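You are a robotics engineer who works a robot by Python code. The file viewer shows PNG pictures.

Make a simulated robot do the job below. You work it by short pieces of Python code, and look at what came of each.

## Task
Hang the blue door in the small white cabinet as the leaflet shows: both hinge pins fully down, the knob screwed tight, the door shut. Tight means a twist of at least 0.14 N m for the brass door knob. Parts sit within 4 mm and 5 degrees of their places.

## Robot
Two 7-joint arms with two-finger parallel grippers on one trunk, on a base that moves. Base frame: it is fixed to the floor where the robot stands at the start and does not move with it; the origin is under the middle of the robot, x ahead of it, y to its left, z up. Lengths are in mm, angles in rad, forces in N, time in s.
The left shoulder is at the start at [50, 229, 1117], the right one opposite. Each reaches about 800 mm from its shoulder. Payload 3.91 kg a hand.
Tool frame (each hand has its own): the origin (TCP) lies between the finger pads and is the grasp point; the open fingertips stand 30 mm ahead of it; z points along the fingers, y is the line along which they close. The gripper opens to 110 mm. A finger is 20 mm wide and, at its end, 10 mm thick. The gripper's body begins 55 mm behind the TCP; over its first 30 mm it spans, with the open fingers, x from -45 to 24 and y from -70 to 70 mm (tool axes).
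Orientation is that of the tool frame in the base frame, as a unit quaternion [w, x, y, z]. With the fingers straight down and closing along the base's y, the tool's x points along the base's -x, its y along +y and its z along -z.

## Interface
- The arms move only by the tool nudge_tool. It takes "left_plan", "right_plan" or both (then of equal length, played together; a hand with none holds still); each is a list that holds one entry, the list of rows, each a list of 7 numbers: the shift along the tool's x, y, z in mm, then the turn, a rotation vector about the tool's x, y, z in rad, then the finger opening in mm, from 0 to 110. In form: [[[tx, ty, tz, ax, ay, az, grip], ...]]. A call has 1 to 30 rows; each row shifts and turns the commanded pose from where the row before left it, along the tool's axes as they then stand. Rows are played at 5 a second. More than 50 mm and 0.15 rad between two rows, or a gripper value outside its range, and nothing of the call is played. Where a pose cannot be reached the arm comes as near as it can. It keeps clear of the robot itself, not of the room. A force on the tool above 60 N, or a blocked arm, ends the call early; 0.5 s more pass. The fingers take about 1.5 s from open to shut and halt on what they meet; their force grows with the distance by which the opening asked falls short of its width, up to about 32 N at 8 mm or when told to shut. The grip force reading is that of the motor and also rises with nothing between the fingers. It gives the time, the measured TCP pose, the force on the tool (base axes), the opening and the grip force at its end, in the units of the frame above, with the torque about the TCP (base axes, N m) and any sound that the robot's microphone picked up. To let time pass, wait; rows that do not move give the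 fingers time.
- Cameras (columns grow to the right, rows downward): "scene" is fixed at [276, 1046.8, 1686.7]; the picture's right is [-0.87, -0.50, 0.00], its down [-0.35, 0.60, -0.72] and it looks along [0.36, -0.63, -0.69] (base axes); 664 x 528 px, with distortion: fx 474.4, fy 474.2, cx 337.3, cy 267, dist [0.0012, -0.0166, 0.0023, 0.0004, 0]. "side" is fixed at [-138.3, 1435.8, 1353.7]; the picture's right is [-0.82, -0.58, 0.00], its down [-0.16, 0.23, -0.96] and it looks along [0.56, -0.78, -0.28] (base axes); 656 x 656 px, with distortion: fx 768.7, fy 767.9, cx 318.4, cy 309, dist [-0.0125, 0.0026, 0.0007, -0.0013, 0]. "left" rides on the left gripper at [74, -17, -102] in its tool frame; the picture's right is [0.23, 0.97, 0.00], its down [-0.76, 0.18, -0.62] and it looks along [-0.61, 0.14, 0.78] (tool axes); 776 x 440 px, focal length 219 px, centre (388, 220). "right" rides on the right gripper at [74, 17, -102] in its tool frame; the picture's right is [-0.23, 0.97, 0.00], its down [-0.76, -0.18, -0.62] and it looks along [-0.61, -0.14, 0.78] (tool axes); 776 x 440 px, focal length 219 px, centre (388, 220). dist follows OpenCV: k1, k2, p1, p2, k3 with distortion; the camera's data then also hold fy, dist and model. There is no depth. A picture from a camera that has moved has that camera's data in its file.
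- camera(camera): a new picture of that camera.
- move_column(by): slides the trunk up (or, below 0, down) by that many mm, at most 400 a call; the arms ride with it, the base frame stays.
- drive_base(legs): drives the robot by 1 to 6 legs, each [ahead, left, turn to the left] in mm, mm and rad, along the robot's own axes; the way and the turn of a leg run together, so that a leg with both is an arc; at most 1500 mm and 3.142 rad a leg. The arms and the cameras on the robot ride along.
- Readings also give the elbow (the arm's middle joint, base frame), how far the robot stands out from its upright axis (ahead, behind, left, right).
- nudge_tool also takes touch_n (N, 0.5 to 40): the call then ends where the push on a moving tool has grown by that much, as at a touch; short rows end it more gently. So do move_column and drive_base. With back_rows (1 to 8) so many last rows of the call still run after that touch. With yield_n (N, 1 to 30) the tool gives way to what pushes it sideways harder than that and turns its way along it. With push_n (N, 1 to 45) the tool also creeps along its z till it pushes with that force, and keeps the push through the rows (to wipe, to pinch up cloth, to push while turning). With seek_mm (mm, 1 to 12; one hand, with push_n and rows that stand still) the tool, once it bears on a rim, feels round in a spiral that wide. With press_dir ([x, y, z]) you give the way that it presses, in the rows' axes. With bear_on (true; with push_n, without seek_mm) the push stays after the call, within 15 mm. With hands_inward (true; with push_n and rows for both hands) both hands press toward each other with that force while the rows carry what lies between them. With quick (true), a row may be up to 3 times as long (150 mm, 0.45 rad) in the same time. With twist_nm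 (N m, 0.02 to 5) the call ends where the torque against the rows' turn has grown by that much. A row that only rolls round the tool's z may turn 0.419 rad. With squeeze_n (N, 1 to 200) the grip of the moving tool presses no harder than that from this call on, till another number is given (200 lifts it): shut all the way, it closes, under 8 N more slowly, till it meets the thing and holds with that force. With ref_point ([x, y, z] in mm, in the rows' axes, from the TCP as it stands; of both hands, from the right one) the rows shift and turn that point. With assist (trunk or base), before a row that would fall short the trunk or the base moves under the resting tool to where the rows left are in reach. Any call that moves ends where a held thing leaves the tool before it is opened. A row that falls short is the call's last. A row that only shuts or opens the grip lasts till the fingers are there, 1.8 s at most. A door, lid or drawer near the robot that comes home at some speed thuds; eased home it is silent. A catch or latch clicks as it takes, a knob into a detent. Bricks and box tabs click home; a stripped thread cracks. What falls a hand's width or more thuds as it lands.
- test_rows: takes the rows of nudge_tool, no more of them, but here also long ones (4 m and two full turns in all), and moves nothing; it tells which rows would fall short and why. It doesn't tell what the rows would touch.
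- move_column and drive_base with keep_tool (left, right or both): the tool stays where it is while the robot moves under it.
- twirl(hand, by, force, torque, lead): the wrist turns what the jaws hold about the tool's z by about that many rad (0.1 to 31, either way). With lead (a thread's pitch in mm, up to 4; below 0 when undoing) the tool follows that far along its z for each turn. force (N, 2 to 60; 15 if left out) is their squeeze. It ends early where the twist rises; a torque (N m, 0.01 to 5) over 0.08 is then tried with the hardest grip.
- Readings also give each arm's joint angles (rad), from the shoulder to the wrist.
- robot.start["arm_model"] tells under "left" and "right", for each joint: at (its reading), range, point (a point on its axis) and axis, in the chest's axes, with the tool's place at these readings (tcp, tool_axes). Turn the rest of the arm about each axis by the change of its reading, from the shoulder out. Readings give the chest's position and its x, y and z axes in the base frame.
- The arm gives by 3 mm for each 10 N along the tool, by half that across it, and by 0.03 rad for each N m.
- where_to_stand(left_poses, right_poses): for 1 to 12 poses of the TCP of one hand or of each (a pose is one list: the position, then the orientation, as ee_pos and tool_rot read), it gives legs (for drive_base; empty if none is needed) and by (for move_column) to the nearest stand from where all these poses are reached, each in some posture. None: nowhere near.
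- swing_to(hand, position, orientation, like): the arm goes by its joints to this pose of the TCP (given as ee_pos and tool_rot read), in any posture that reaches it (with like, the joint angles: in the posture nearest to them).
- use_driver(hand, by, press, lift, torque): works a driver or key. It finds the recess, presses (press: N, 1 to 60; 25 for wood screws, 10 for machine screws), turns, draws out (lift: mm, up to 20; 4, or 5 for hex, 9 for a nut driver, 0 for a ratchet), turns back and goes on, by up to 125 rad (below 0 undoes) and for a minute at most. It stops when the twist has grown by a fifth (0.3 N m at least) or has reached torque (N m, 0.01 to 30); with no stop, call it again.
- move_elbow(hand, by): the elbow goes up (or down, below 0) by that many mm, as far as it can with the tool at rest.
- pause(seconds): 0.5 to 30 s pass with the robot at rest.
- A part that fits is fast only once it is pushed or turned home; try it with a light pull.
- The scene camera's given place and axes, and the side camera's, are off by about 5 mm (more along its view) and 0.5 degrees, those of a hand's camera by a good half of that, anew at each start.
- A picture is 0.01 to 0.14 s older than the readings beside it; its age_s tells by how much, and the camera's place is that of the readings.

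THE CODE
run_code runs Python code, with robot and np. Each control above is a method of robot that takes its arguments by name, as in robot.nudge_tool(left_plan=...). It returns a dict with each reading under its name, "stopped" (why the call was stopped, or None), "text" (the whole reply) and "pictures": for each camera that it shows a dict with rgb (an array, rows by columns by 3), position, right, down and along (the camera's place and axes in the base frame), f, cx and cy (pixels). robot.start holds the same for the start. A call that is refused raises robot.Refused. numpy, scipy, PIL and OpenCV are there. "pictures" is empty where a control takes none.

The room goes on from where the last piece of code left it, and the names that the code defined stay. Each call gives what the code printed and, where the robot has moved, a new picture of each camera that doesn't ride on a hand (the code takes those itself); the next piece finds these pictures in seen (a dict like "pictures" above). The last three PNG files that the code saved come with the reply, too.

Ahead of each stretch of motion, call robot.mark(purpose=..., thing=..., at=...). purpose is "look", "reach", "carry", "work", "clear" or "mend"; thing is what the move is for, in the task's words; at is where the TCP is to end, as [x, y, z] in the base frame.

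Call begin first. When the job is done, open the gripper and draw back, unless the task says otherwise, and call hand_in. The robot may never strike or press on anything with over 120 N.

Request:
begin()

```text
The code runs in /workdir/runs/start0.
time: 0.0
left_ee_pos: [302.4, 286.9, 1253.5]
left_tool_rot: [0.0, 0.0, 1.0, 0.0]
left_ft_force: [-0.3, -0.3, 0.1]
left_moment: [0.01, 0.02, 0.0]
left_gripper_width: 109.9
left_finger_force: 0.0
left_joint angles: [-0.051, 2.302, 0.738, 1.773, -0.665, 1.897, -2.47]
left_elbow: [77.5, 450.4, 1329.4]
right_ee_pos: [288.3, -17.1, 1180.2]
right_tool_rot: [0.0, 0.0, 1.0, 0.0]
right_ft_force: [-0.5, 0.9, 2.0]
right_moment: [0.0, 0.02, -0.05]
right_gripper_width: 109.9
right_finger_force: 0.0
right_joint angles: [2.058, 0.283, -1.206, 1.815, -0.963, 1.892, -1.417]
right_elbow: [315.0, -296.9, 1263.9]
trunk travel left (down, up): [-337.0, 166.0]
robot x, y, heading: [1.0, 1.7, 0.006]
stands out: [380.0, 295.0, 526.0, 358.0]
chest position: [0.0, -1.0, 1116.3]
chest axes: [[1.0, 0.0, 0.0], [0.0, 1.0, 0.0], [0.0, 0.0, 1.0]]
at 0 s; pictures: scene, side
```

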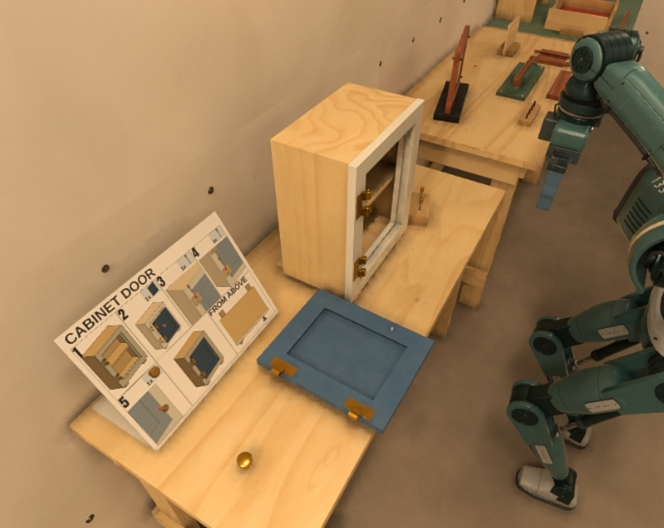

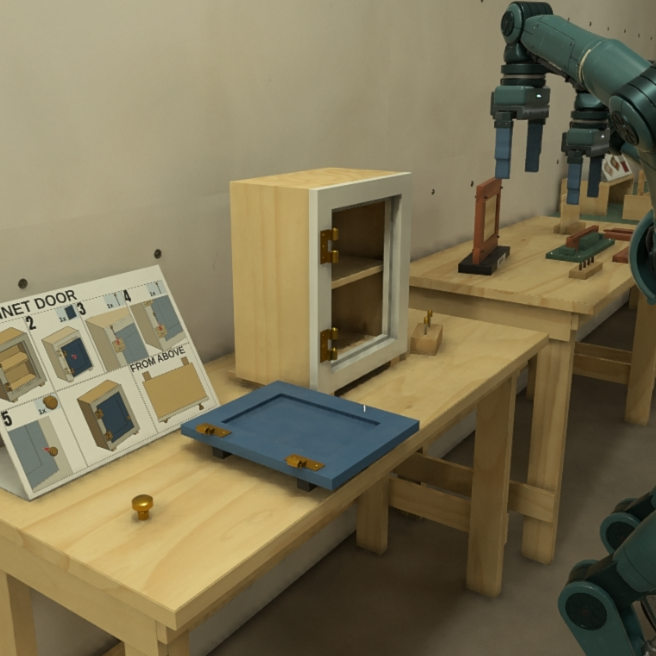

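```python
from PIL import Image
import cv2
print(robot.start.keys())
print(robot.start['arm_model'])
P={}
for c in ['scene','side','left','right']:
    r=robot.camera(camera=c)
    P[c]=r['pictures'][c]
    print(c,{k:v for k,v in P[c].items() if k!='rgb'})
    Image.fromarray(P[c]['rgb']).save(c+'0.png')
def zoom(p,x0,y0,x1,y1,s,name):
    im=Image.fromarray(p['rgb'] if isinstance(p,dict) else p).crop((x0,y0,x1,y1))
    im=im.resize((int(im.width*s),int(im.height*s)),Image.LANCZOS); im.save(name)
zoom(P['scene'],40,200,290,460,4,'z1.png')
```

```text
dict_keys(['stopped', 'text', 'time', 'left_ee_pos', 'left_tool_rot', 'left_ft_force', 'left_moment', 'left_gripper_width', 'left_finger_force', 'left_joint angles', 'left_elbow', 'right_ee_pos', 'right_tool_rot', 'right_ft_force', 'right_moment', 'right_gripper_width', 'right_finger_force', 'right_joint angles', 'right_elbow', 'trunk travel left (down, up)', 'robot x, y, heading', 'stands out', 'chest position', 'chest axes', 'pictures', 'arm_model'])
{'left': {'at': [-0.05044, 2.30157, 0.7381, 1.77256, -0.66427, 1.89665, -2.47016], 'range': [[-1.15192, 2.96706], [-0.40143, 2.56563], [-2.56563, 2.56563], [0.03491, 2.51327], [-2.86234, 2.86234], [-2.00713, 2.00713], [-3.00197, 3.00197]], 'point': [[50.0, 164.6, 0.0], [50.0, 229.0, 0.0], [53.1, 298.3, 62.0], [75.7, 450.9, 215.9], [150.7, 407.1, 261.6], [302.0, 286.9, 326.9], [302.0, 286.9, 271.9]], 'axis': [[0.0, -1.0, 0.0], [0.9987, 0.0, -0.0505], [-0.0337, -0.7447, -0.6666], [0.6442, 0.4937, -0.5841], [-0.7418, 0.5893, -0.3201], [0.622, 0.783, 0.0], [0.0, 0.0, 1.0]], 'slides': [False, False, False, False, False, False, False], 'tcp': [302.0, 286.9, 136.9], 'tool_axes': [[-1.0, -0.0001, 0.0], [-0.0001, 1.0, 0.0], [0.0, 0.0, -1.0]]}, 'right': {'at': [2.05722, 0.28187, -1.20532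, 1.81497, -0.96342, 1.89211, -1.41773], 'range': [[-1.15192, 2.96706], [-0.40143, 2.56563], [-2.56563, 2.56563], [0.03491, 2.51327], [-2.86234, 2.86234], [-2.00713, 2.00713], [-3.00197, 3.00197]], 'point': [[50.0, -164.6, 0.0], [50.0, -229.0, 0.0], [129.0, -254.9, 41.8], [314.5, -297.3, 147.9], [317.4, -208.3, 189.1], [287.9, -17.0, 253.5], [287.9, -17.0, 198.5]], 'axis': [[0.0, -1.0, 0.0], [0.4674, 0.0, -0.884], [0.8491, -0.2782, 0.449], [-0.5244, -0.3433, 0.7792], [-0.1444, 0.9377, 0.3159], [-0.9883, -0.1523, 0.0002], [-0.0002, 0.0001, -1.0]], 'slides': [False, False, False, False, False, False, False], 'tcp': [287.9, -17.0, 63.5], 'tool_axes': [[-1.0, 0.0002, 0.0002], [0.0002, 1.0, 0.0001], [-0.0002, 0.0001, -1.0]]}}
scene {'position': array([ 276. , 1046.8, 1686.7]), 'right': array([-0.8666, -0.4991,  0.    ]), 'down': array([-0.3455,  0.6   , -0.7215]), 'along': array([ 0.3601, -0.6253, -0.6924]), 'f': 474.4, 'cx': 337.3, 'cy': 267.0, 'fy': 474.2, 'dist': array([ 0.0012, -0.0166,  0.0023,  0.0004,  0.    ]), 'model': 'radial', 'age_s': 0.016}
side {'position': array([-138.3, 1435.8, 1353.7]), 'right': array([-0.8155, -0.5788,  0.    ]), 'down': array([-0.1611,  0.227 , -0.9605]), 'along': array([ 0.5559, -0.7833, -0.2783]), 'f': 768.7, 'cx': 318.4, 'cy': 309.0, 'fy': 767.9, 'dist': array([-0.0125,  0.0026,  0.0007, -0.0013,  0.    ]), 'model': 'radial', 'age_s': 0.022}
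left {'position': array([ 227.7,  268.5, 1356.9]), 'right': array([-0.2284,  0.9736, -0.    ]), 'down': array([0.7616, 0.1786, 0.6229]), 'along': array([ 0.6065,  0.1422, -0.7823]), 'f': 219.2, 'cx': 388.0, 'cy': 220.0, 'age_s': 0.037}
right {'position': array([2.1530e+02, 1.0000e-01, 1.2814e+03]), 'right': array([ 0.2268,  0.9739, -0.0018]), 'down': array([ 0.763 , -0.1765,  0.6219]), 'along': array([ 0.6054, -0.1425, -0.7831]), 'f': 219.2, 'cx': 388.0, 'cy': 220.0, 'age_s': 0.022}
at 0 s; pictures: left0.png, right0.png, z1.png
```

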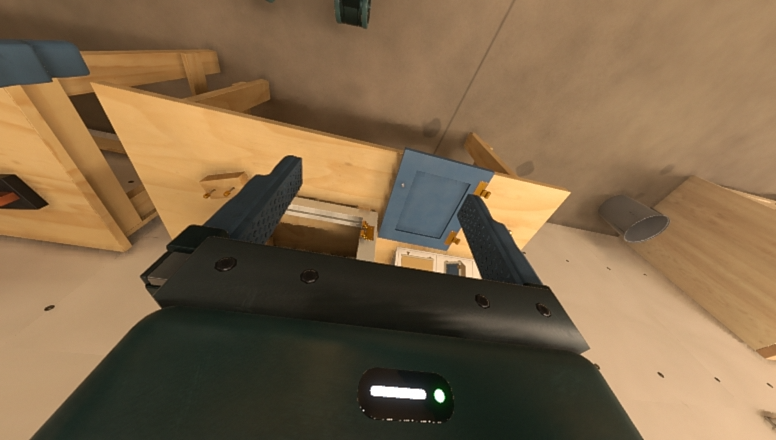

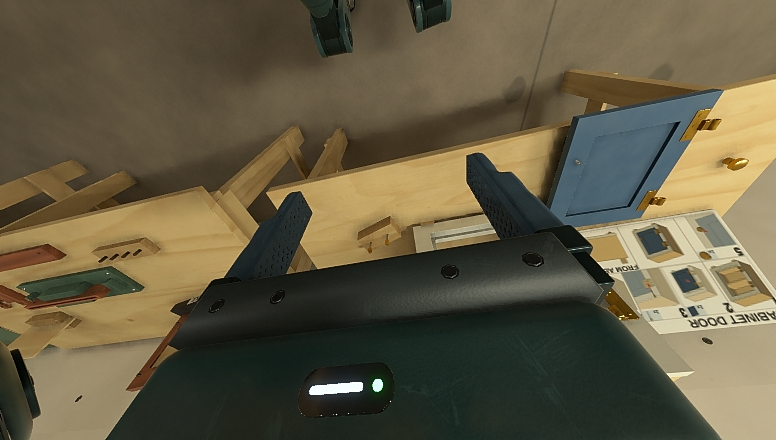

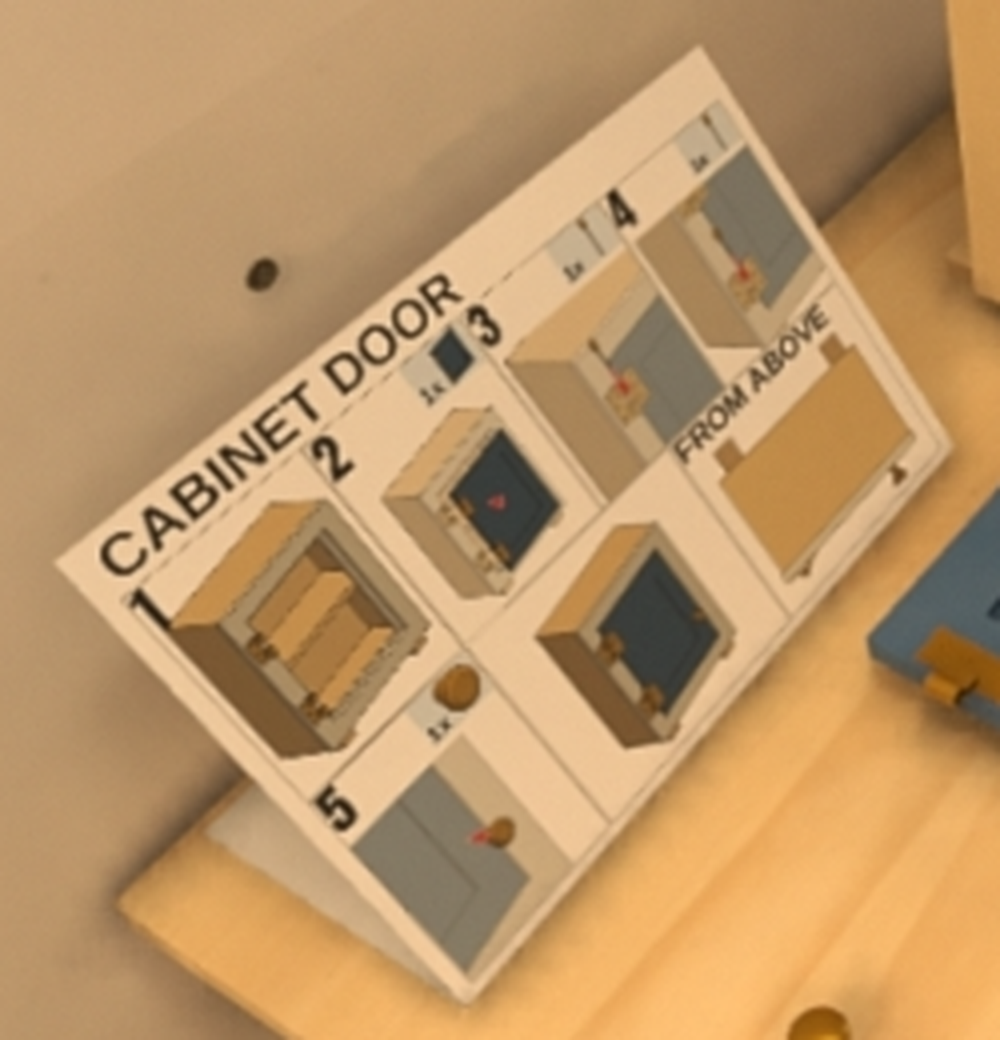

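```python
def avg(c,n=6):
    ps=[robot.camera(camera=c)['pictures'][c] for i in range(n)]
    p=dict(ps[-1]); p['rgb']=np.clip(np.mean([q['rgb'].astype(float) for q in ps],0)+.5,0,255).astype(np.uint8)
    return p
for c in P: P[c]=avg(c,8)
P0=dict(P)
zoom(P['side'],0,250,230,510,4.5,'z1.png')
zoom(P['side'],290,160,460,420,4.5,'z2.png')
zoom(P['side'],110,360,440,540,4,'z3.png')
```

```text
at 0 s; pictures: z1.png, z2.png, z3.png
```

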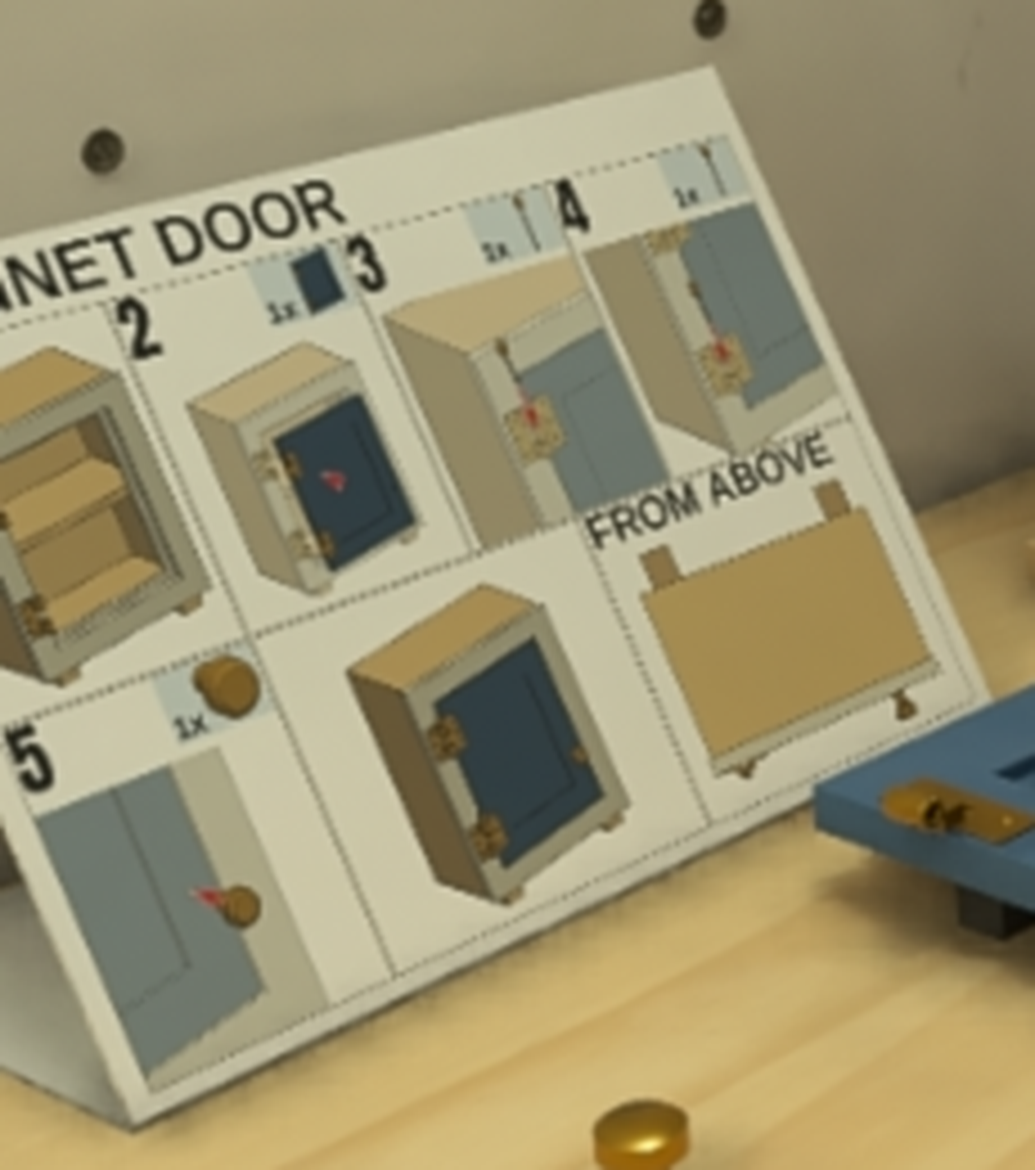

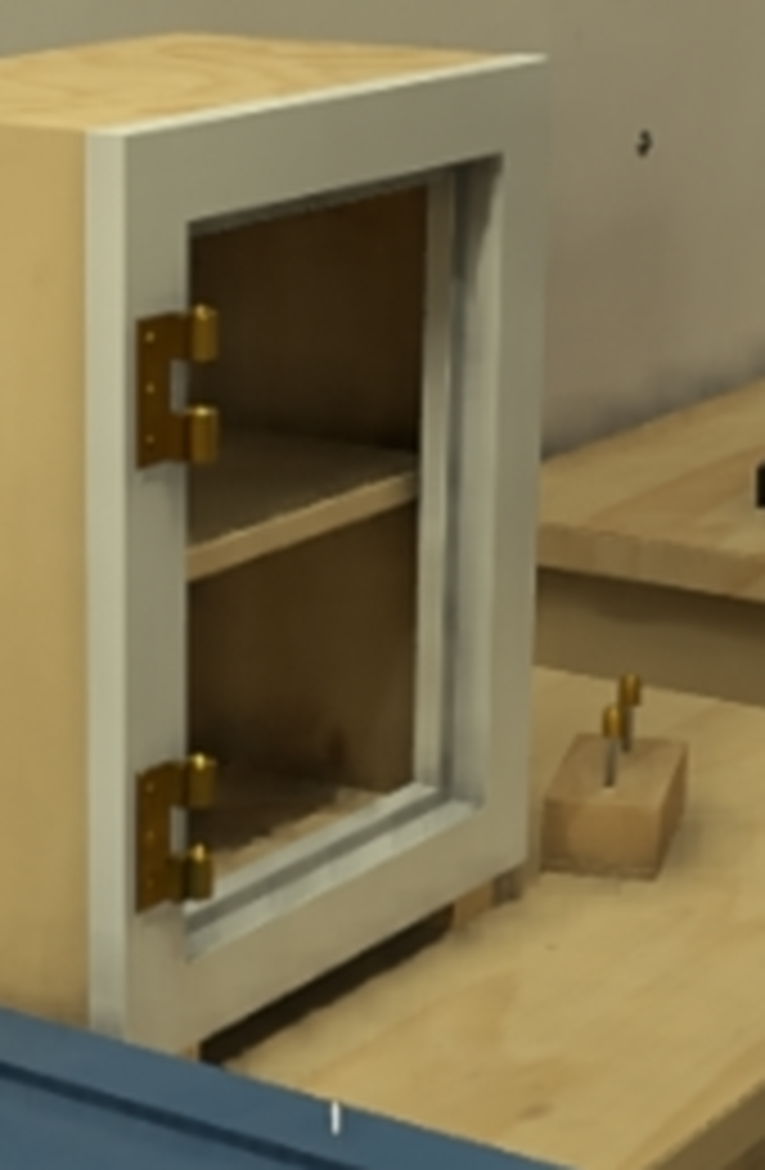

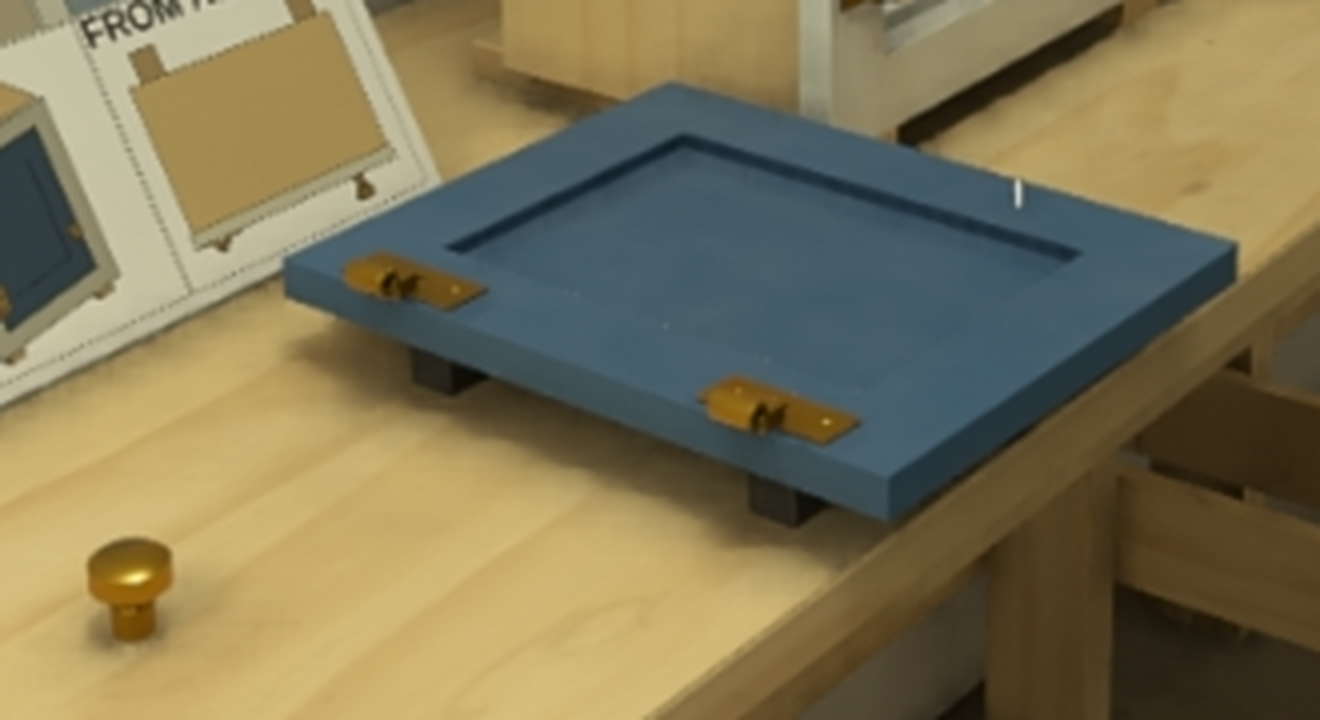

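```python
zoom(P['scene'],260,70,460,320,5,'z1.png')
zoom(P['scene'],220,270,450,490,5,'z2.png')
zoom(P['left'],170,130,520,290,4,'z3.png')
```

```text
at 0 s; pictures: z1.png, z2.png, z3.png
```

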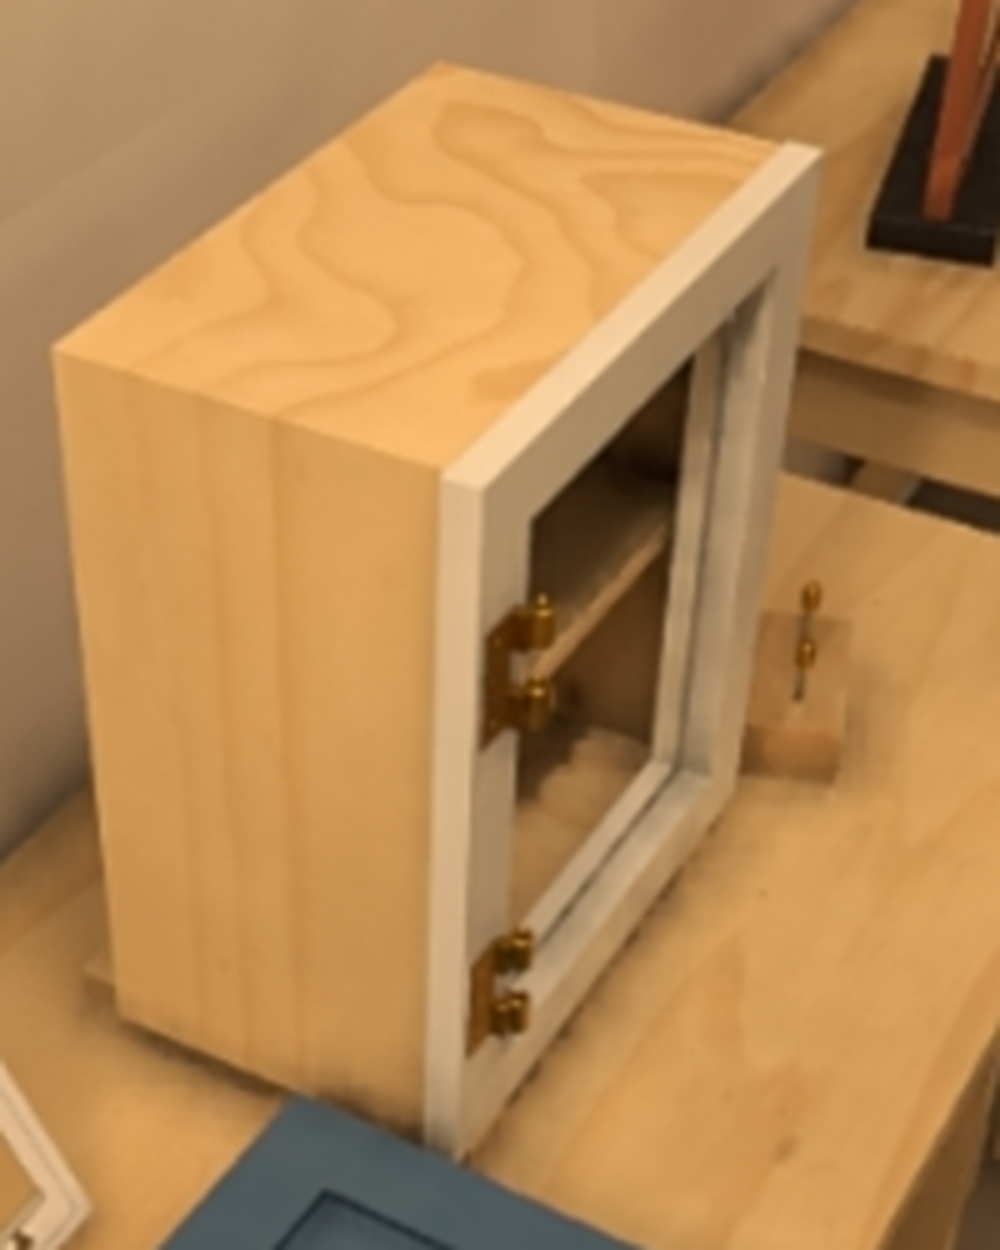

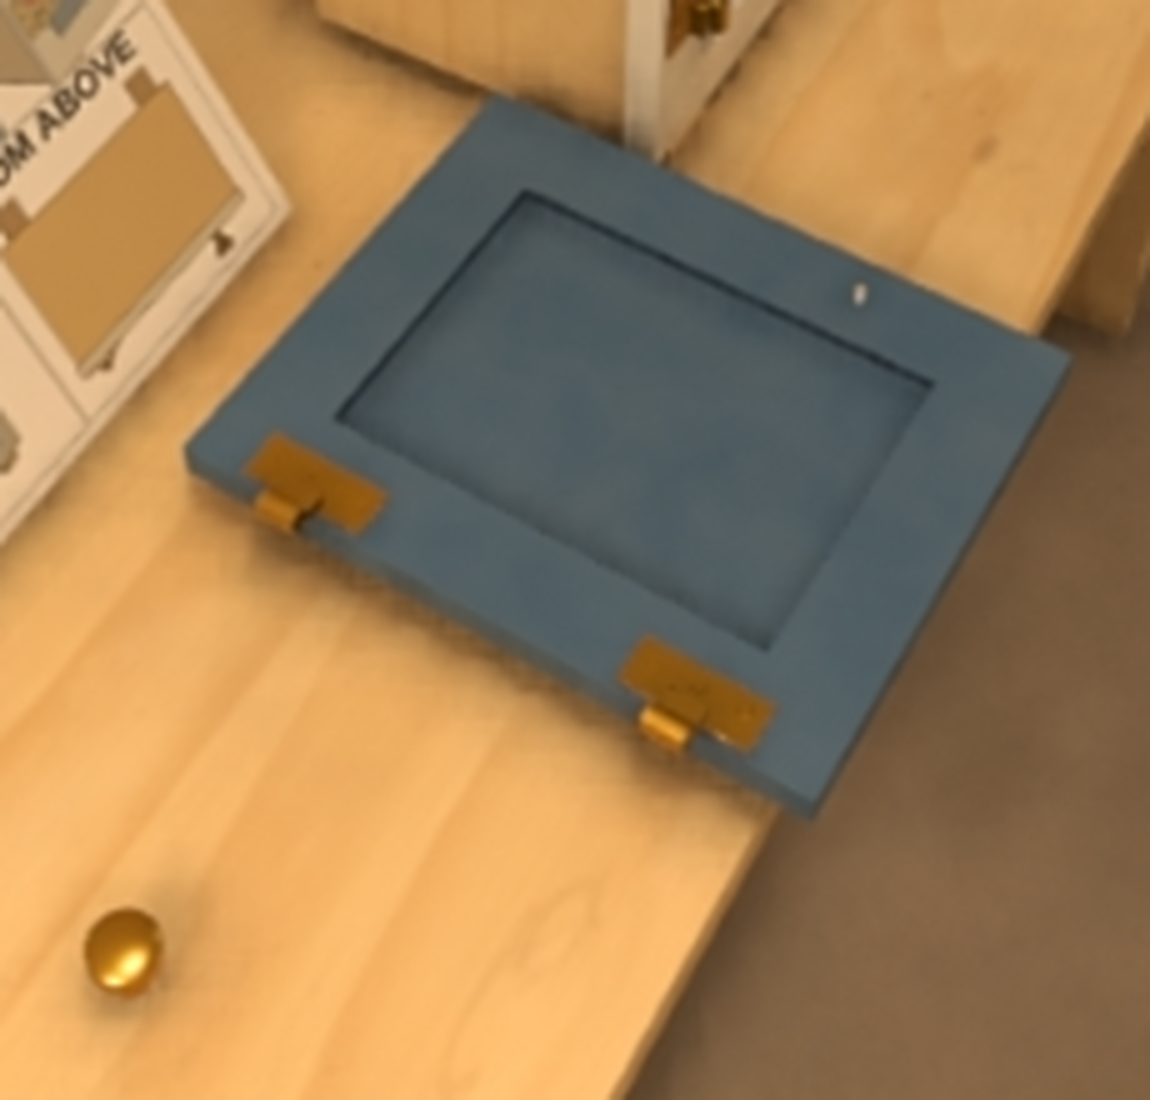

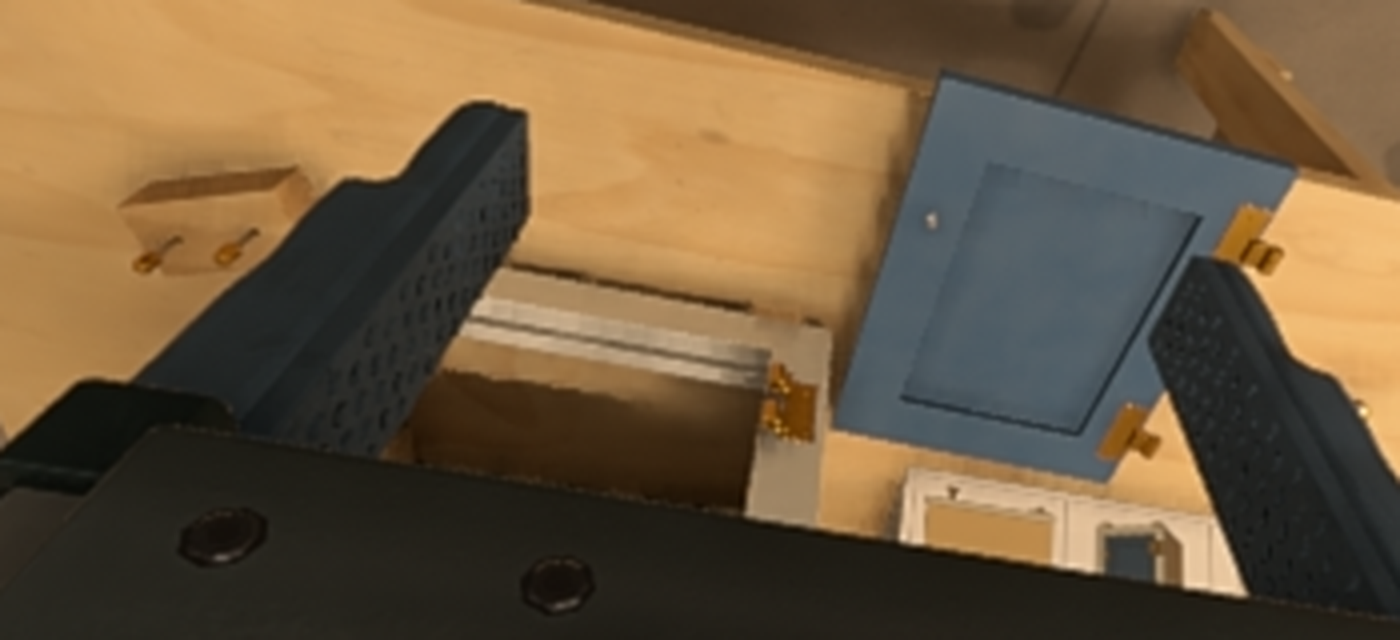

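```python
from scipy.spatial.transform import Rotation as Rot
from scipy.optimize import least_squares
np.set_printoptions(precision=2,suppress=True,linewidth=150)
def Rc(p):
    R=np.array([p['right'],p['down'],p['along']],float)
    U,_,V=np.linalg.svd(R); return U@V
def Kc(p): return np.array([[p['f'],0,p['cx']],[0,p.get('fy',p['f']),p['cy']],[0,0,1.]])
def proj(p,X):
    X=np.atleast_2d(np.array(X,float)); Y=(X-p['position'])@Rc(p).T
    x=Y[:,0]/Y[:,2]; y=Y[:,1]/Y[:,2]
    if 'dist' in p:
        k1,k2,p1,p2,k3=p['dist']; r2=x*x+y*y; g=1+k1*r2+k2*r2**2+k3*r2**3
        x,y=x*g+2*p1*x*y+p2*(r2+2*x*x), y*g+p1*(r2+2*y*y)+2*p2*x*y
    return np.stack([p['f']*x+p['cx'],p.get('fy',p['f'])*y+p['cy']],1)
def ray(p,uv):
    n=cv2.undistortPoints(np.array([[uv]],float),Kc(p),np.array(p.get('dist',np.zeros(5)),float))[0,0]
    d=Rc(p).T@np.array([n[0],n[1],1]); return np.array(p['position'],float),d/np.linalg.norm(d)
def tri(obs):
    A=np.zeros((3,3));b=np.zeros(3)
    for p,uv in obs:
        o,d=ray(p,uv); M=np.eye(3)-np.outer(d,d); A+=M;b+=M@o
    X=np.linalg.solve(A,b)
    return X,[ (proj(p,X)[0]-uv).round(1).tolist() for p,uv in obs]
def onplane(p,uv,val,ax=2):
    o,d=ray(p,uv); return o+d*(val-o[ax])/d[ax]
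zoom(P['right'],530,70,776,270,5,'z1.png')
zoom(P['right'],330,190,520,270,6,'z2.png')
```

```text
at 0 s; pictures: z1.png, z2.png
```

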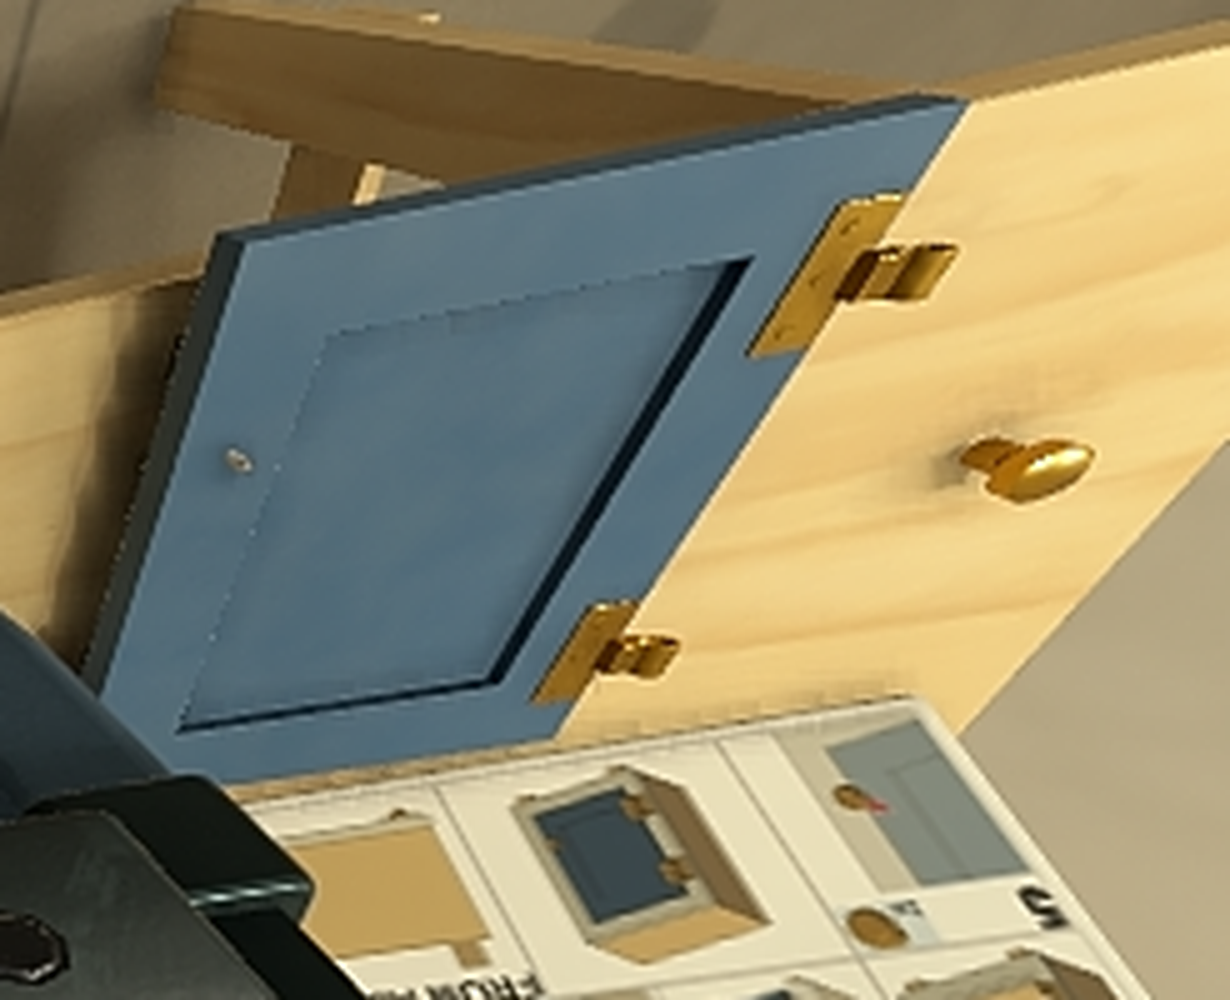

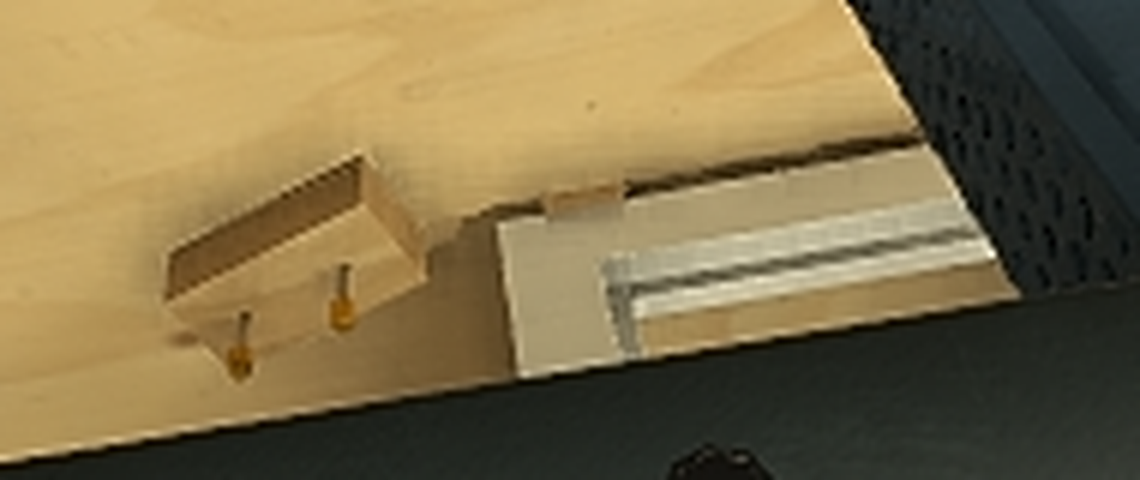

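```python
def Z(x0,y0,s): return lambda X,Y:(x0+X/s-.5,y0+Y/s-.5)
sc1=Z(260,70,5); sc2=Z(220,270,5); sd2=Z(290,160,4.5); sd3=Z(110,360,4); sd1=Z(0,250,4.5); l3=Z(170,130,4); r1=Z(530,70,5); r2=Z(330,190,6); scl=Z(40,200,4)
O={
'dBH':dict(scene=sc2(816,797),side=sd3(889,480),left=l3(1296,174),right=r1(969,102)),
'dBK':dict(scene=sc2(1072,357),side=sd3(1238,243),left=l3(942,78),right=r1(243,243)),
'dTH':dict(scene=sc2(185,447),side=sd3(284,260),left=l3(1109,482),right=r1(555,738)),
'dTK':dict(scene=sc2(492,91),side=sd3(672,80),left=l3(833,428)),
'dBHlow':dict(scene=sc2(812,820),side=sd3(888,521)),
'dTHlow':dict(scene=sc2(189,472),side=sd3(286,296)),
'pTK':dict(scene=sc2(524,189),side=sd3(683,133),left=l3(902,400),right=r1(177,735)),
'pTH':dict(scene=sc2(334,418),side=sd3(443,248),left=l3(1080,436),right=r1(499,685)),
'pBK':dict(scene=sc2(935,382),side=sd3(1085,253),left=l3(988,163),right=r1(328,336)),
'pBH':dict(scene=sc2(768,652),left=l3(1203,215),right=r1(755,256)),
'studtop':dict(scene=sc2(860,286),side=sd3(1018,180),right=r1(243,464)),
'studbase':dict(scene=sc2(858,302),side=sd3(1018,206),right=r1(231,455)),
'cTL':dict(scene=sc1(482,486),side=sd2(124,135)),
'cTR':dict(scene=sc1(823,152),side=sd2(548,58)),
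'cTLb':dict(scene=sc1(442,473),side=sd2(86,131)),
'cBR':dict(scene=sc1(735,790),side=sd2(527,860),right=r2(497,224)),
'cBL':dict(scene=sc1(460,1160),left=l3(830,328)),
'oTL':dict(scene=sc1(531,519),side=sd2(188,222)),
'oTR':dict(scene=sc1(777,266),side=sd2(503,153)),
'oBR':dict(scene=sc1(708,779),side=sd2(483,806),right=r2(603,259)),
'oBL':dict(side=sd2(188,962),left=l3(770,350)),
'backTL':dict(scene=sc1(53,348),side=(229.5,181.5)),
'backTR':dict(scene=sc1(440,61),side=sd2(180,33)),
'pinA':dict(scene=sc1(806,653),side=sd2(613,721),left=l3(228,252),right=r2(342,314)),
'pinB':dict(scene=sc1(812,595),side=sd2(629,689),left=l3(146,263),right=r2(239,362)),
'pinAbase':dict(scene=sc1(798,698),side=sd2(610,786),left=l3(257,231),right=r2(345,265)),
'pinBbase':dict(side=sd2(626,751),left=l3(180,239),right=r2(246,312)),
'knob':dict(scene=sc2(123,950),side=sd3(130,570),right=r1(1040,470)),
'k1':dict(scene=sc1(541,622),side=sd2(203,333)),
'k2':dict(scene=sc1(537,702),side=sd2(203,435)),
'k3':dict(scene=sc1(519,950),side=sd2(201,781)),
'k4':dict(scene=sc1(515,1012),side=sd2(199,871)),
'dkT':dict(scene=sc2(281,511),side=sd3(376,279),right=r1(657,657),left=l3(1149,445)),
'dkB':dict(scene=sc2(666,728),side=sd3(742,408),right=r1(927,272),left=l3(1268,259)),
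'leafBR':dict(scene=scl(953,447),left=l3(908,470)),
'leafBL':dict(scene=scl(467,1005),side=sd1(133,1128),right=r1(918,695)),
'leafTR':dict(scene=scl(699,45),side=sd1(712,66)),
'tabFR':dict(scene=(504.5,191),side=(549,334),left=(91,82),right=(266,193)),
}
X0={}
for k,o in O.items():
    X0[k],e=tri([(P[c],uv) for c,uv in o.items()]); print(k,X0[k].round(1),e)
```

```text
dBH [425.7 607.6 804.8] [[-0.1, 0.6], [-0.0, 0.6], [-1.4, -1.4], [3.7, 1.4]]
dBK [418.1 353.8 805. ] [[-0.0, 0.4], [0.6, 1.2], [-1.5, -0.9], [2.5, 1.5]]
dTH [739.3 600.3 805. ] [[0.5, 1.7], [0.1, 0.8], [-1.5, -0.8], [2.8, 2.0]]
dTK [732.1 349.  810.1] [[0.9, 1.4], [-0.9, -0.6], [-0.6, 0.5]]
dBHlow [425.8 608.1 789.2] [[0.0, -0.0], [-0.1, 0.0]]
dTHlow [741.8 598.5 788.4] [[0.2, -0.0], [-0.2, 0.0]]
pTK [687.5 394.7 805.6] [[0.3, 1.3], [-0.1, 0.8], [-1.6, -0.7], [2.3, 1.6]]
pTH [691.4 553.9 805.4] [[0.4, 1.3], [0.2, 1.0], [-1.5, -0.9], [2.8, 2.0]]
pBK [466.7 399.9 805.6] [[-0.1, 0.8], [0.4, 0.7], [-1.5, -1.1], [2.5, 1.5]]
pBH [470.6 560.5 804. ] [[-0.1, 1.1], [-1.5, -1.1], [2.9, 1.1]]
studtop [516.8 371.1 814.7] [[0.6, 0.3], [1.1, 1.6], [0.5, 2.1]]
studbase [516.5 372.2 803.8] [[0.6, 0.4], [0.8, 1.1], [0.3, 1.6]]
cTL [ 652.7  322.2 1179. ] [[-0.9, 0.3], [1.0, -0.3]]
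cTR [ 652.   -24.1 1180.2] [[-1.3, 0.6], [1.4, -0.7]]
cTLb [ 671.1  322.2 1179.2] [[-0.9, 0.3], [1.1, -0.3]]
cBR [652.1 -26.9 776.6] [[0.1, 0.8], [0.7, 0.2], [0.0, 1.1]]
cBL [646.1 328.9 787.9] [[0.6, 0.9], [-0.4, 0.8]]
oTL [ 652.3  277.8 1139.2] [[-0.9, 0.3], [1.0, -0.3]]
oTR [ 652.1   18.3 1139.4] [[-0.9, 0.4], [1.0, -0.4]]
oBR [651.7  20.6 817.5] [[0.4, 1.0], [0.7, 0.5], [0.1, 1.7]]
oBL [649.  284.7 820.7] [[-0.4, -0.3], [-0.0, -0.3]]
backTL [ 867.1  314.  1177.3] [[-0.6, 0.1], [0.7, -0.1]]
backTR [ 869.3  -32.1 1178. ] [[-0.9, 0.3], [1.0, -0.3]]
pinA [ 645.1 -102.5  831. ] [[-0.1, 1.4], [0.8, 0.8], [-2.1, 0.3], [1.0, 1.2]]
pinB [ 665.8 -159.8  831.7] [[-0.3, 1.5], [0.8, 0.4], [-2.1, -0.2], [0.8, 1.4]]
pinAbase [ 645.6 -101.2  797. ] [[-0.1, 1.5], [0.5, 0.3], [-2.0, -0.4], [0.9, 1.4]]
pinBbase [ 665.9 -157.5  795.4] [[0.3, 1.3], [-1.6, -0.6], [1.2, 1.0]]
knob [633.8 782.9 777.2] [[1.5, 0.1], [0.6, 3.0], [1.1, 2.4]]
k1 [ 640.8  284.8 1095.4] [[-0.5, 0.2], [0.6, -0.2]]
k2 [ 640.5  285.1 1053.1] [[-0.5, 0.1], [0.5, -0.2]]
k3 [641.9 285.  903.2] [[0.0, -0.0], [-0.1, 0.0]]
k4 [640.9 287.6 863.9] [[0.1, -0.0], [-0.1, 0.0]]
dkT [678.  610.1 816.5] [[0.9, 0.9], [-0.7, 0.8], [2.4, 1.9], [-1.1, -0.9]]
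dkB [486.9 616.  817.6] [[0.8, 0.3], [-0.5, 1.3], [3.1, 1.5], [-1.2, -0.9]]
leafBR [802.1 436.2 771.1] [[0.0, 0.1], [-0.0, 0.0]]
leafBL [806.1 851.8 755.1] [[1.7, 0.8], [0.4, 2.7], [0.9, 2.4]]
leafTR [ 963.1  424.6 1021.1] [[0.0, -0.0], [-0.0, 0.0]]
tabFR [ 453.2 -403.7  752.9] [[0.0, 0.6], [-0.0, 0.5], [-4.3, -0.5], [1.5, -0.0]]
at 0 s; pictures: none, as the robot has not moved
```

```python
def adj(p,c):
    # c: 3 shift (camera axes, mm), 3 rotation (camera axes, deg)
    R=Rc(p); q=dict(p); q['position']=np.array(p['position'])+R.T@np.array(c[:3])
    R2=Rot.from_rotvec(np.radians(c[3:6])).as_matrix().T@R
    q['right'],q['down'],q['along']=R2; return q
cams=['scene','side','left','right']; keys=list(O)
sig={'scene':[4,4,8,.4,.4,.4],'side':[4,4,8,.4,.4,.4],'left':[2,2,3,.25,.25,.25],'right':[2,2,3,.25,.25,.25]}
def res(v):
    C={c:adj(P0[c],v[6*i:6*i+6]) for i,c in enumerate(cams)}
    X=dict(zip(keys,v[24:].reshape(-1,3))); r=[]
    for i,c in enumerate(cams): r+=list(v[6*i:6*i+6]/sig[c])
    for k in keys:
        for c,uv in O[k].items(): r+=list((proj(C[c],X[k])[0]-uv)/.4)
    zs=np.array([X[k][2] for k in ['dBH','dBK','dTH','dTK','pTK','pTH','pBK','pBH']]); r+=list((zs-zs.mean())/.3)
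    for a,b in [('cTL','cBL'),('cTR','cBR'),('oTL','oBL'),('oTR','oBR'),('k1','k4'),('k2','k3'),('k1','k2')]: r+=list((X[a][:2]-X[b][:2])/.3)
    for a,b in [('cTL','cTR'),('cTL','backTL'),('cTR','backTR'),('oTL','oTR'),('oBL','oBR'),('cBL','cBR')]: r.append((X[a][2]-X[b][2])/.3)
    return np.array(r)
v0=np.concatenate([np.zeros(24)]+[X0[k] for k in keys])
s=least_squares(res,v0,loss='soft_l1')
CC={c:s.x[6*i:6*i+6].copy() for i,c in enumerate(cams)}; print(CC, np.sqrt(np.mean(s.fun**2)))
X1=dict(zip(keys,s.x[24:].reshape(-1,3)))
for k in keys: print(k,X1[k].round(1))
zoom(P['side'],470,0,656,230,5,'z1.png')
zoom(P['scene'],480,20,664,230,5,'z2.png')
C0={c:adj(P0[c],CC[c]) for c in cams}
print('knee',tri([(C0['scene'],(522,417)),(C0['side'],(581,608))]))
```

```text
{'scene': array([-3.65, -0.18,  5.75, -0.26,  0.18, -0.33]), 'side': array([ 0.85,  1.76, -1.22, -0.03, -0.02,  0.05]), 'left': array([-0.98, -0.09, -0.71,  0.22, -0.11, -0.22]), 'right': array([ 0.69, -0.2 , -1.54, -0.22,  0.31,  0.19])} 0.5908243711215307
dBH [424.5 608.9 805. ]
dBK [417.5 355.2 805. ]
dTH [737.8 601.8 805.1]
dTK [732.1 347.2 805.1]
dBHlow [424.5 609.1 787.2]
dTHlow [737.1 602.6 788.7]
pTK [686.6 396.  805.1]
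pTH [690.2 555.3 805.1]
pBK [466.  401.4 805.1]
pBH [469.5 561.4 805.1]
studtop [515.9 375.5 815.9]
studbase [515.4 376.7 804.9]
cTL [ 650.5  326.5 1176.5]
cTR [ 651.4  -21.8 1176.5]
cTLb [ 668.4  327.7 1177.3]
cBR [651.3 -21.9 776.2]
cBL [650.4 326.5 776.2]
oTL [ 650.1  282.4 1136.9]
oTR [ 650.6   24.6 1136.9]
oBR [650.7  24.7 816.8]
oBL [650.  282.4 816.8]
backTL [ 859.4  324.1 1176.5]
backTR [ 862.3  -18.8 1176.4]
pinA [ 645.5 -101.4  829.6]
pinB [ 666.3 -159.   829.9]
pinAbase [ 645.9 -100.3  795.2]
pinBbase [ 666.2 -156.9  795.6]
knob [631.1 786.2 781.1]
k1 [ 638.2  290.4 1093.9]
k2 [ 638.2  290.4 1051.5]
k3 [638.2 290.4 902.7]
k4 [638.3 290.5 862.2]
dkT [676.1 611.9 816.9]
dkB [485.5 617.6 818.1]
leafBR [802.3 435.2 762.5]
leafBL [802.  854.8 759.6]
leafTR [ 953.2  433.9 1021.9]
tabFR [ 453.9 -405.   749.9]
knee (array([157.07, 196.31, 442.99]), [[0.1, -0.0], [-0.1, 0.0]])
at 0 s; pictures: z1.png, z2.png
```

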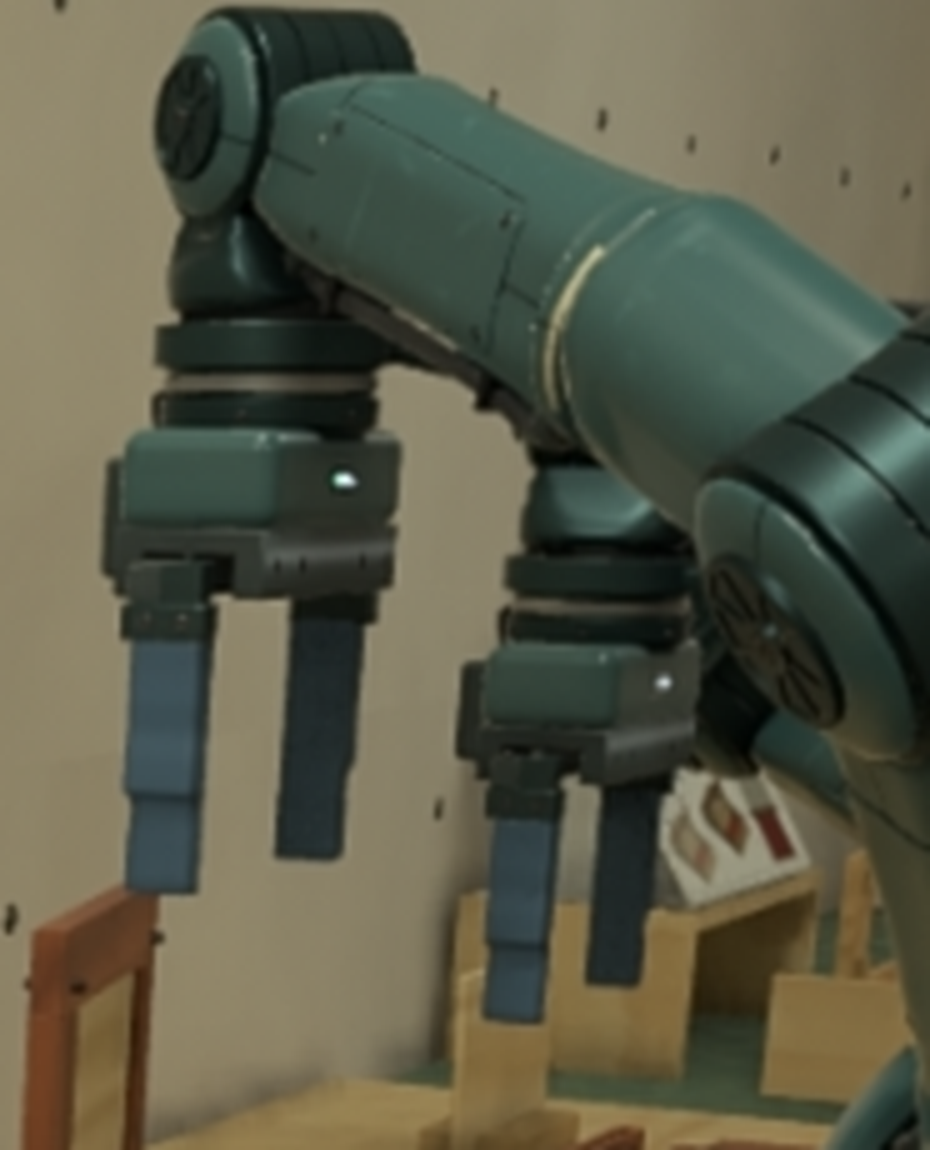

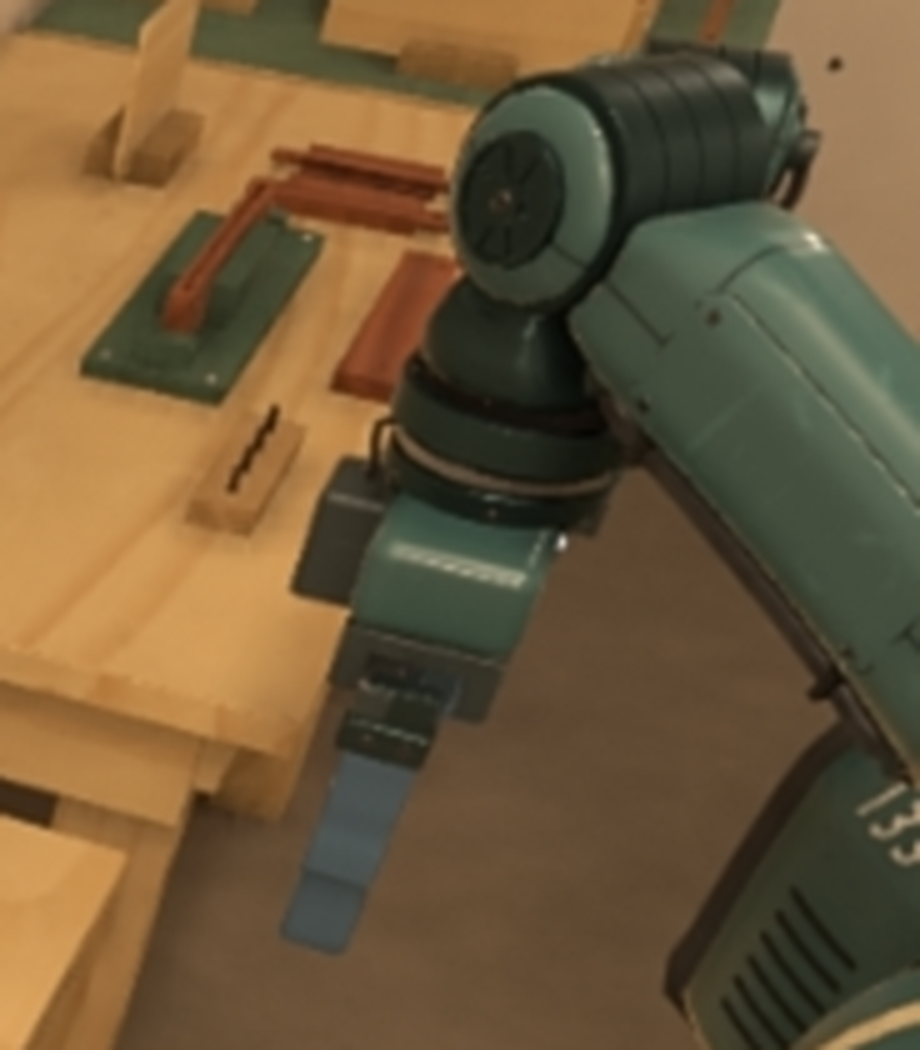

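```python
from PIL import ImageDraw
def q2R(q): return Rot.from_quat([q[1],q[2],q[3],q[0]]).as_matrix()
def R2q(R): x,y,z,w=Rot.from_matrix(R).as_quat(); return [float(w),float(x),float(y),float(z)]
def pose(r,h): return np.array(r[h+'_ee_pos'],float),q2R(r[h+'_tool_rot'])
def box(lo,hi,R=np.eye(3),t=np.zeros(3)):
    c=np.array([[x,y,z] for x in (lo[0],hi[0]) for y in (lo[1],hi[1]) for z in (lo[2],hi[2])],float)@R.T+t
    return [(c[i],c[j]) for i in range(8) for j in range(i+1,8) if bin(i^j).count('1')==1]
def over(p,segs,x0,y0,x1,y1,s,name=None,pts=(),gam=1,col=(0,255,0)):
    a=p['rgb'] if gam==1 else (255*(p['rgb']/255.)**gam).astype(np.uint8)
    im=Image.fromarray(a).crop((x0,y0,x1,y1)); im=im.resize((int(im.width*s),int(im.height*s)),Image.BICUBIC); d=ImageDraw.Draw(im)
    T=lambda uv:[((u+.5-x0)*s,(v+.5-y0)*s) for u,v in uv]
    for a,b in segs:
        L=np.linspace(a,b,8); L=L[(L-p['position'])@p['along']>10]
        if len(L)>1: d.line(T(proj(p,L)),fill=col,width=1)
    for X in pts:
        (u,v),=T(proj(p,X)); d.ellipse([u-3,v-3,u+3,v+3],outline=(255,0,0))
    if name: im.save(name)
    return im
def fingers(t,R,w,body=True):
    s=box([-10,w/2,-45],[10,w/2+10,30],R,t)+box([-10,-w/2-10,-45],[10,-w/2,30],R,t)
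    if body: s+=box([-45,-70,-85],[24,70,-55],R,t)
    return s
r=robot.camera(camera='left'); print(r['text']); S0=r
tl,Rl=pose(r,'left'); tr,Rr=pose(r,'right')
print(r['left_tool_rot'],r['right_tool_rot'])
over(C0['side'],fingers(tl,Rl,110)+fingers(tr,Rr,110),480,70,630,220,7,'z1.png',gam=.7)
over(C0['left'],fingers(tl,Rl,110,0),120,130,600,360,3,'z2.png',gam=.6)
over(C0['scene'],fingers(tl,Rl,110),520,100,610,220,8,'z3.png',gam=.7)
```

```text
taken
Traceback (most recent call last):
  File "code7", line 25, in <module>
    tl,Rl=pose(r,'left'); tr,Rr=pose(r,'right')
          ~~~~^^^^^^^^^^
  File "code7", line 5, in pose
    def pose(r,h): return np.array(r[h+'_ee_pos'],float),q2R(r[h+'_tool_rot'])
                                   ~^^^^^^^^^^^^^
KeyError: 'left_ee_pos'
at 0 s; pictures: none, as the robot has not moved
```

```python
r=robot.start; S0=r
tl,Rl=pose(r,'left'); tr,Rr=pose(r,'right')
print(r['left_tool_rot'],r['right_tool_rot'])
for c in ['left','right']:
    p=robot.camera(camera=c)['pictures'][c]; print([p[k].tolist() for k in ['position','right','down','along']])
over(C0['side'],fingers(tl,Rl,110)+fingers(tr,Rr,110),480,70,630,220,7,'z1.png',gam=.7)
over(C0['left'],fingers(tl,Rl,110,0),120,130,600,360,3,'z2.png',gam=.6)
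over(C0['scene'],fingers(tl,Rl,110),520,100,610,220,8,'z3.png',gam=.7)
```

```text
[0.0, 0.0, 1.0, 0.0] [0.0, 0.0, 1.0, 0.0]
[[227.7, 268.5, 1356.9], [-0.2284, 0.9736, -0.0], [0.7616, 0.1786, 0.6229], [0.6065, 0.1422, -0.7823]]
[[215.3, 0.1, 1281.4], [0.2268, 0.9739, -0.0018], [0.763, -0.1765, 0.6219], [0.6054, -0.1425, -0.7831]]
at 0 s; pictures: z1.png, z2.png, z3.png
```

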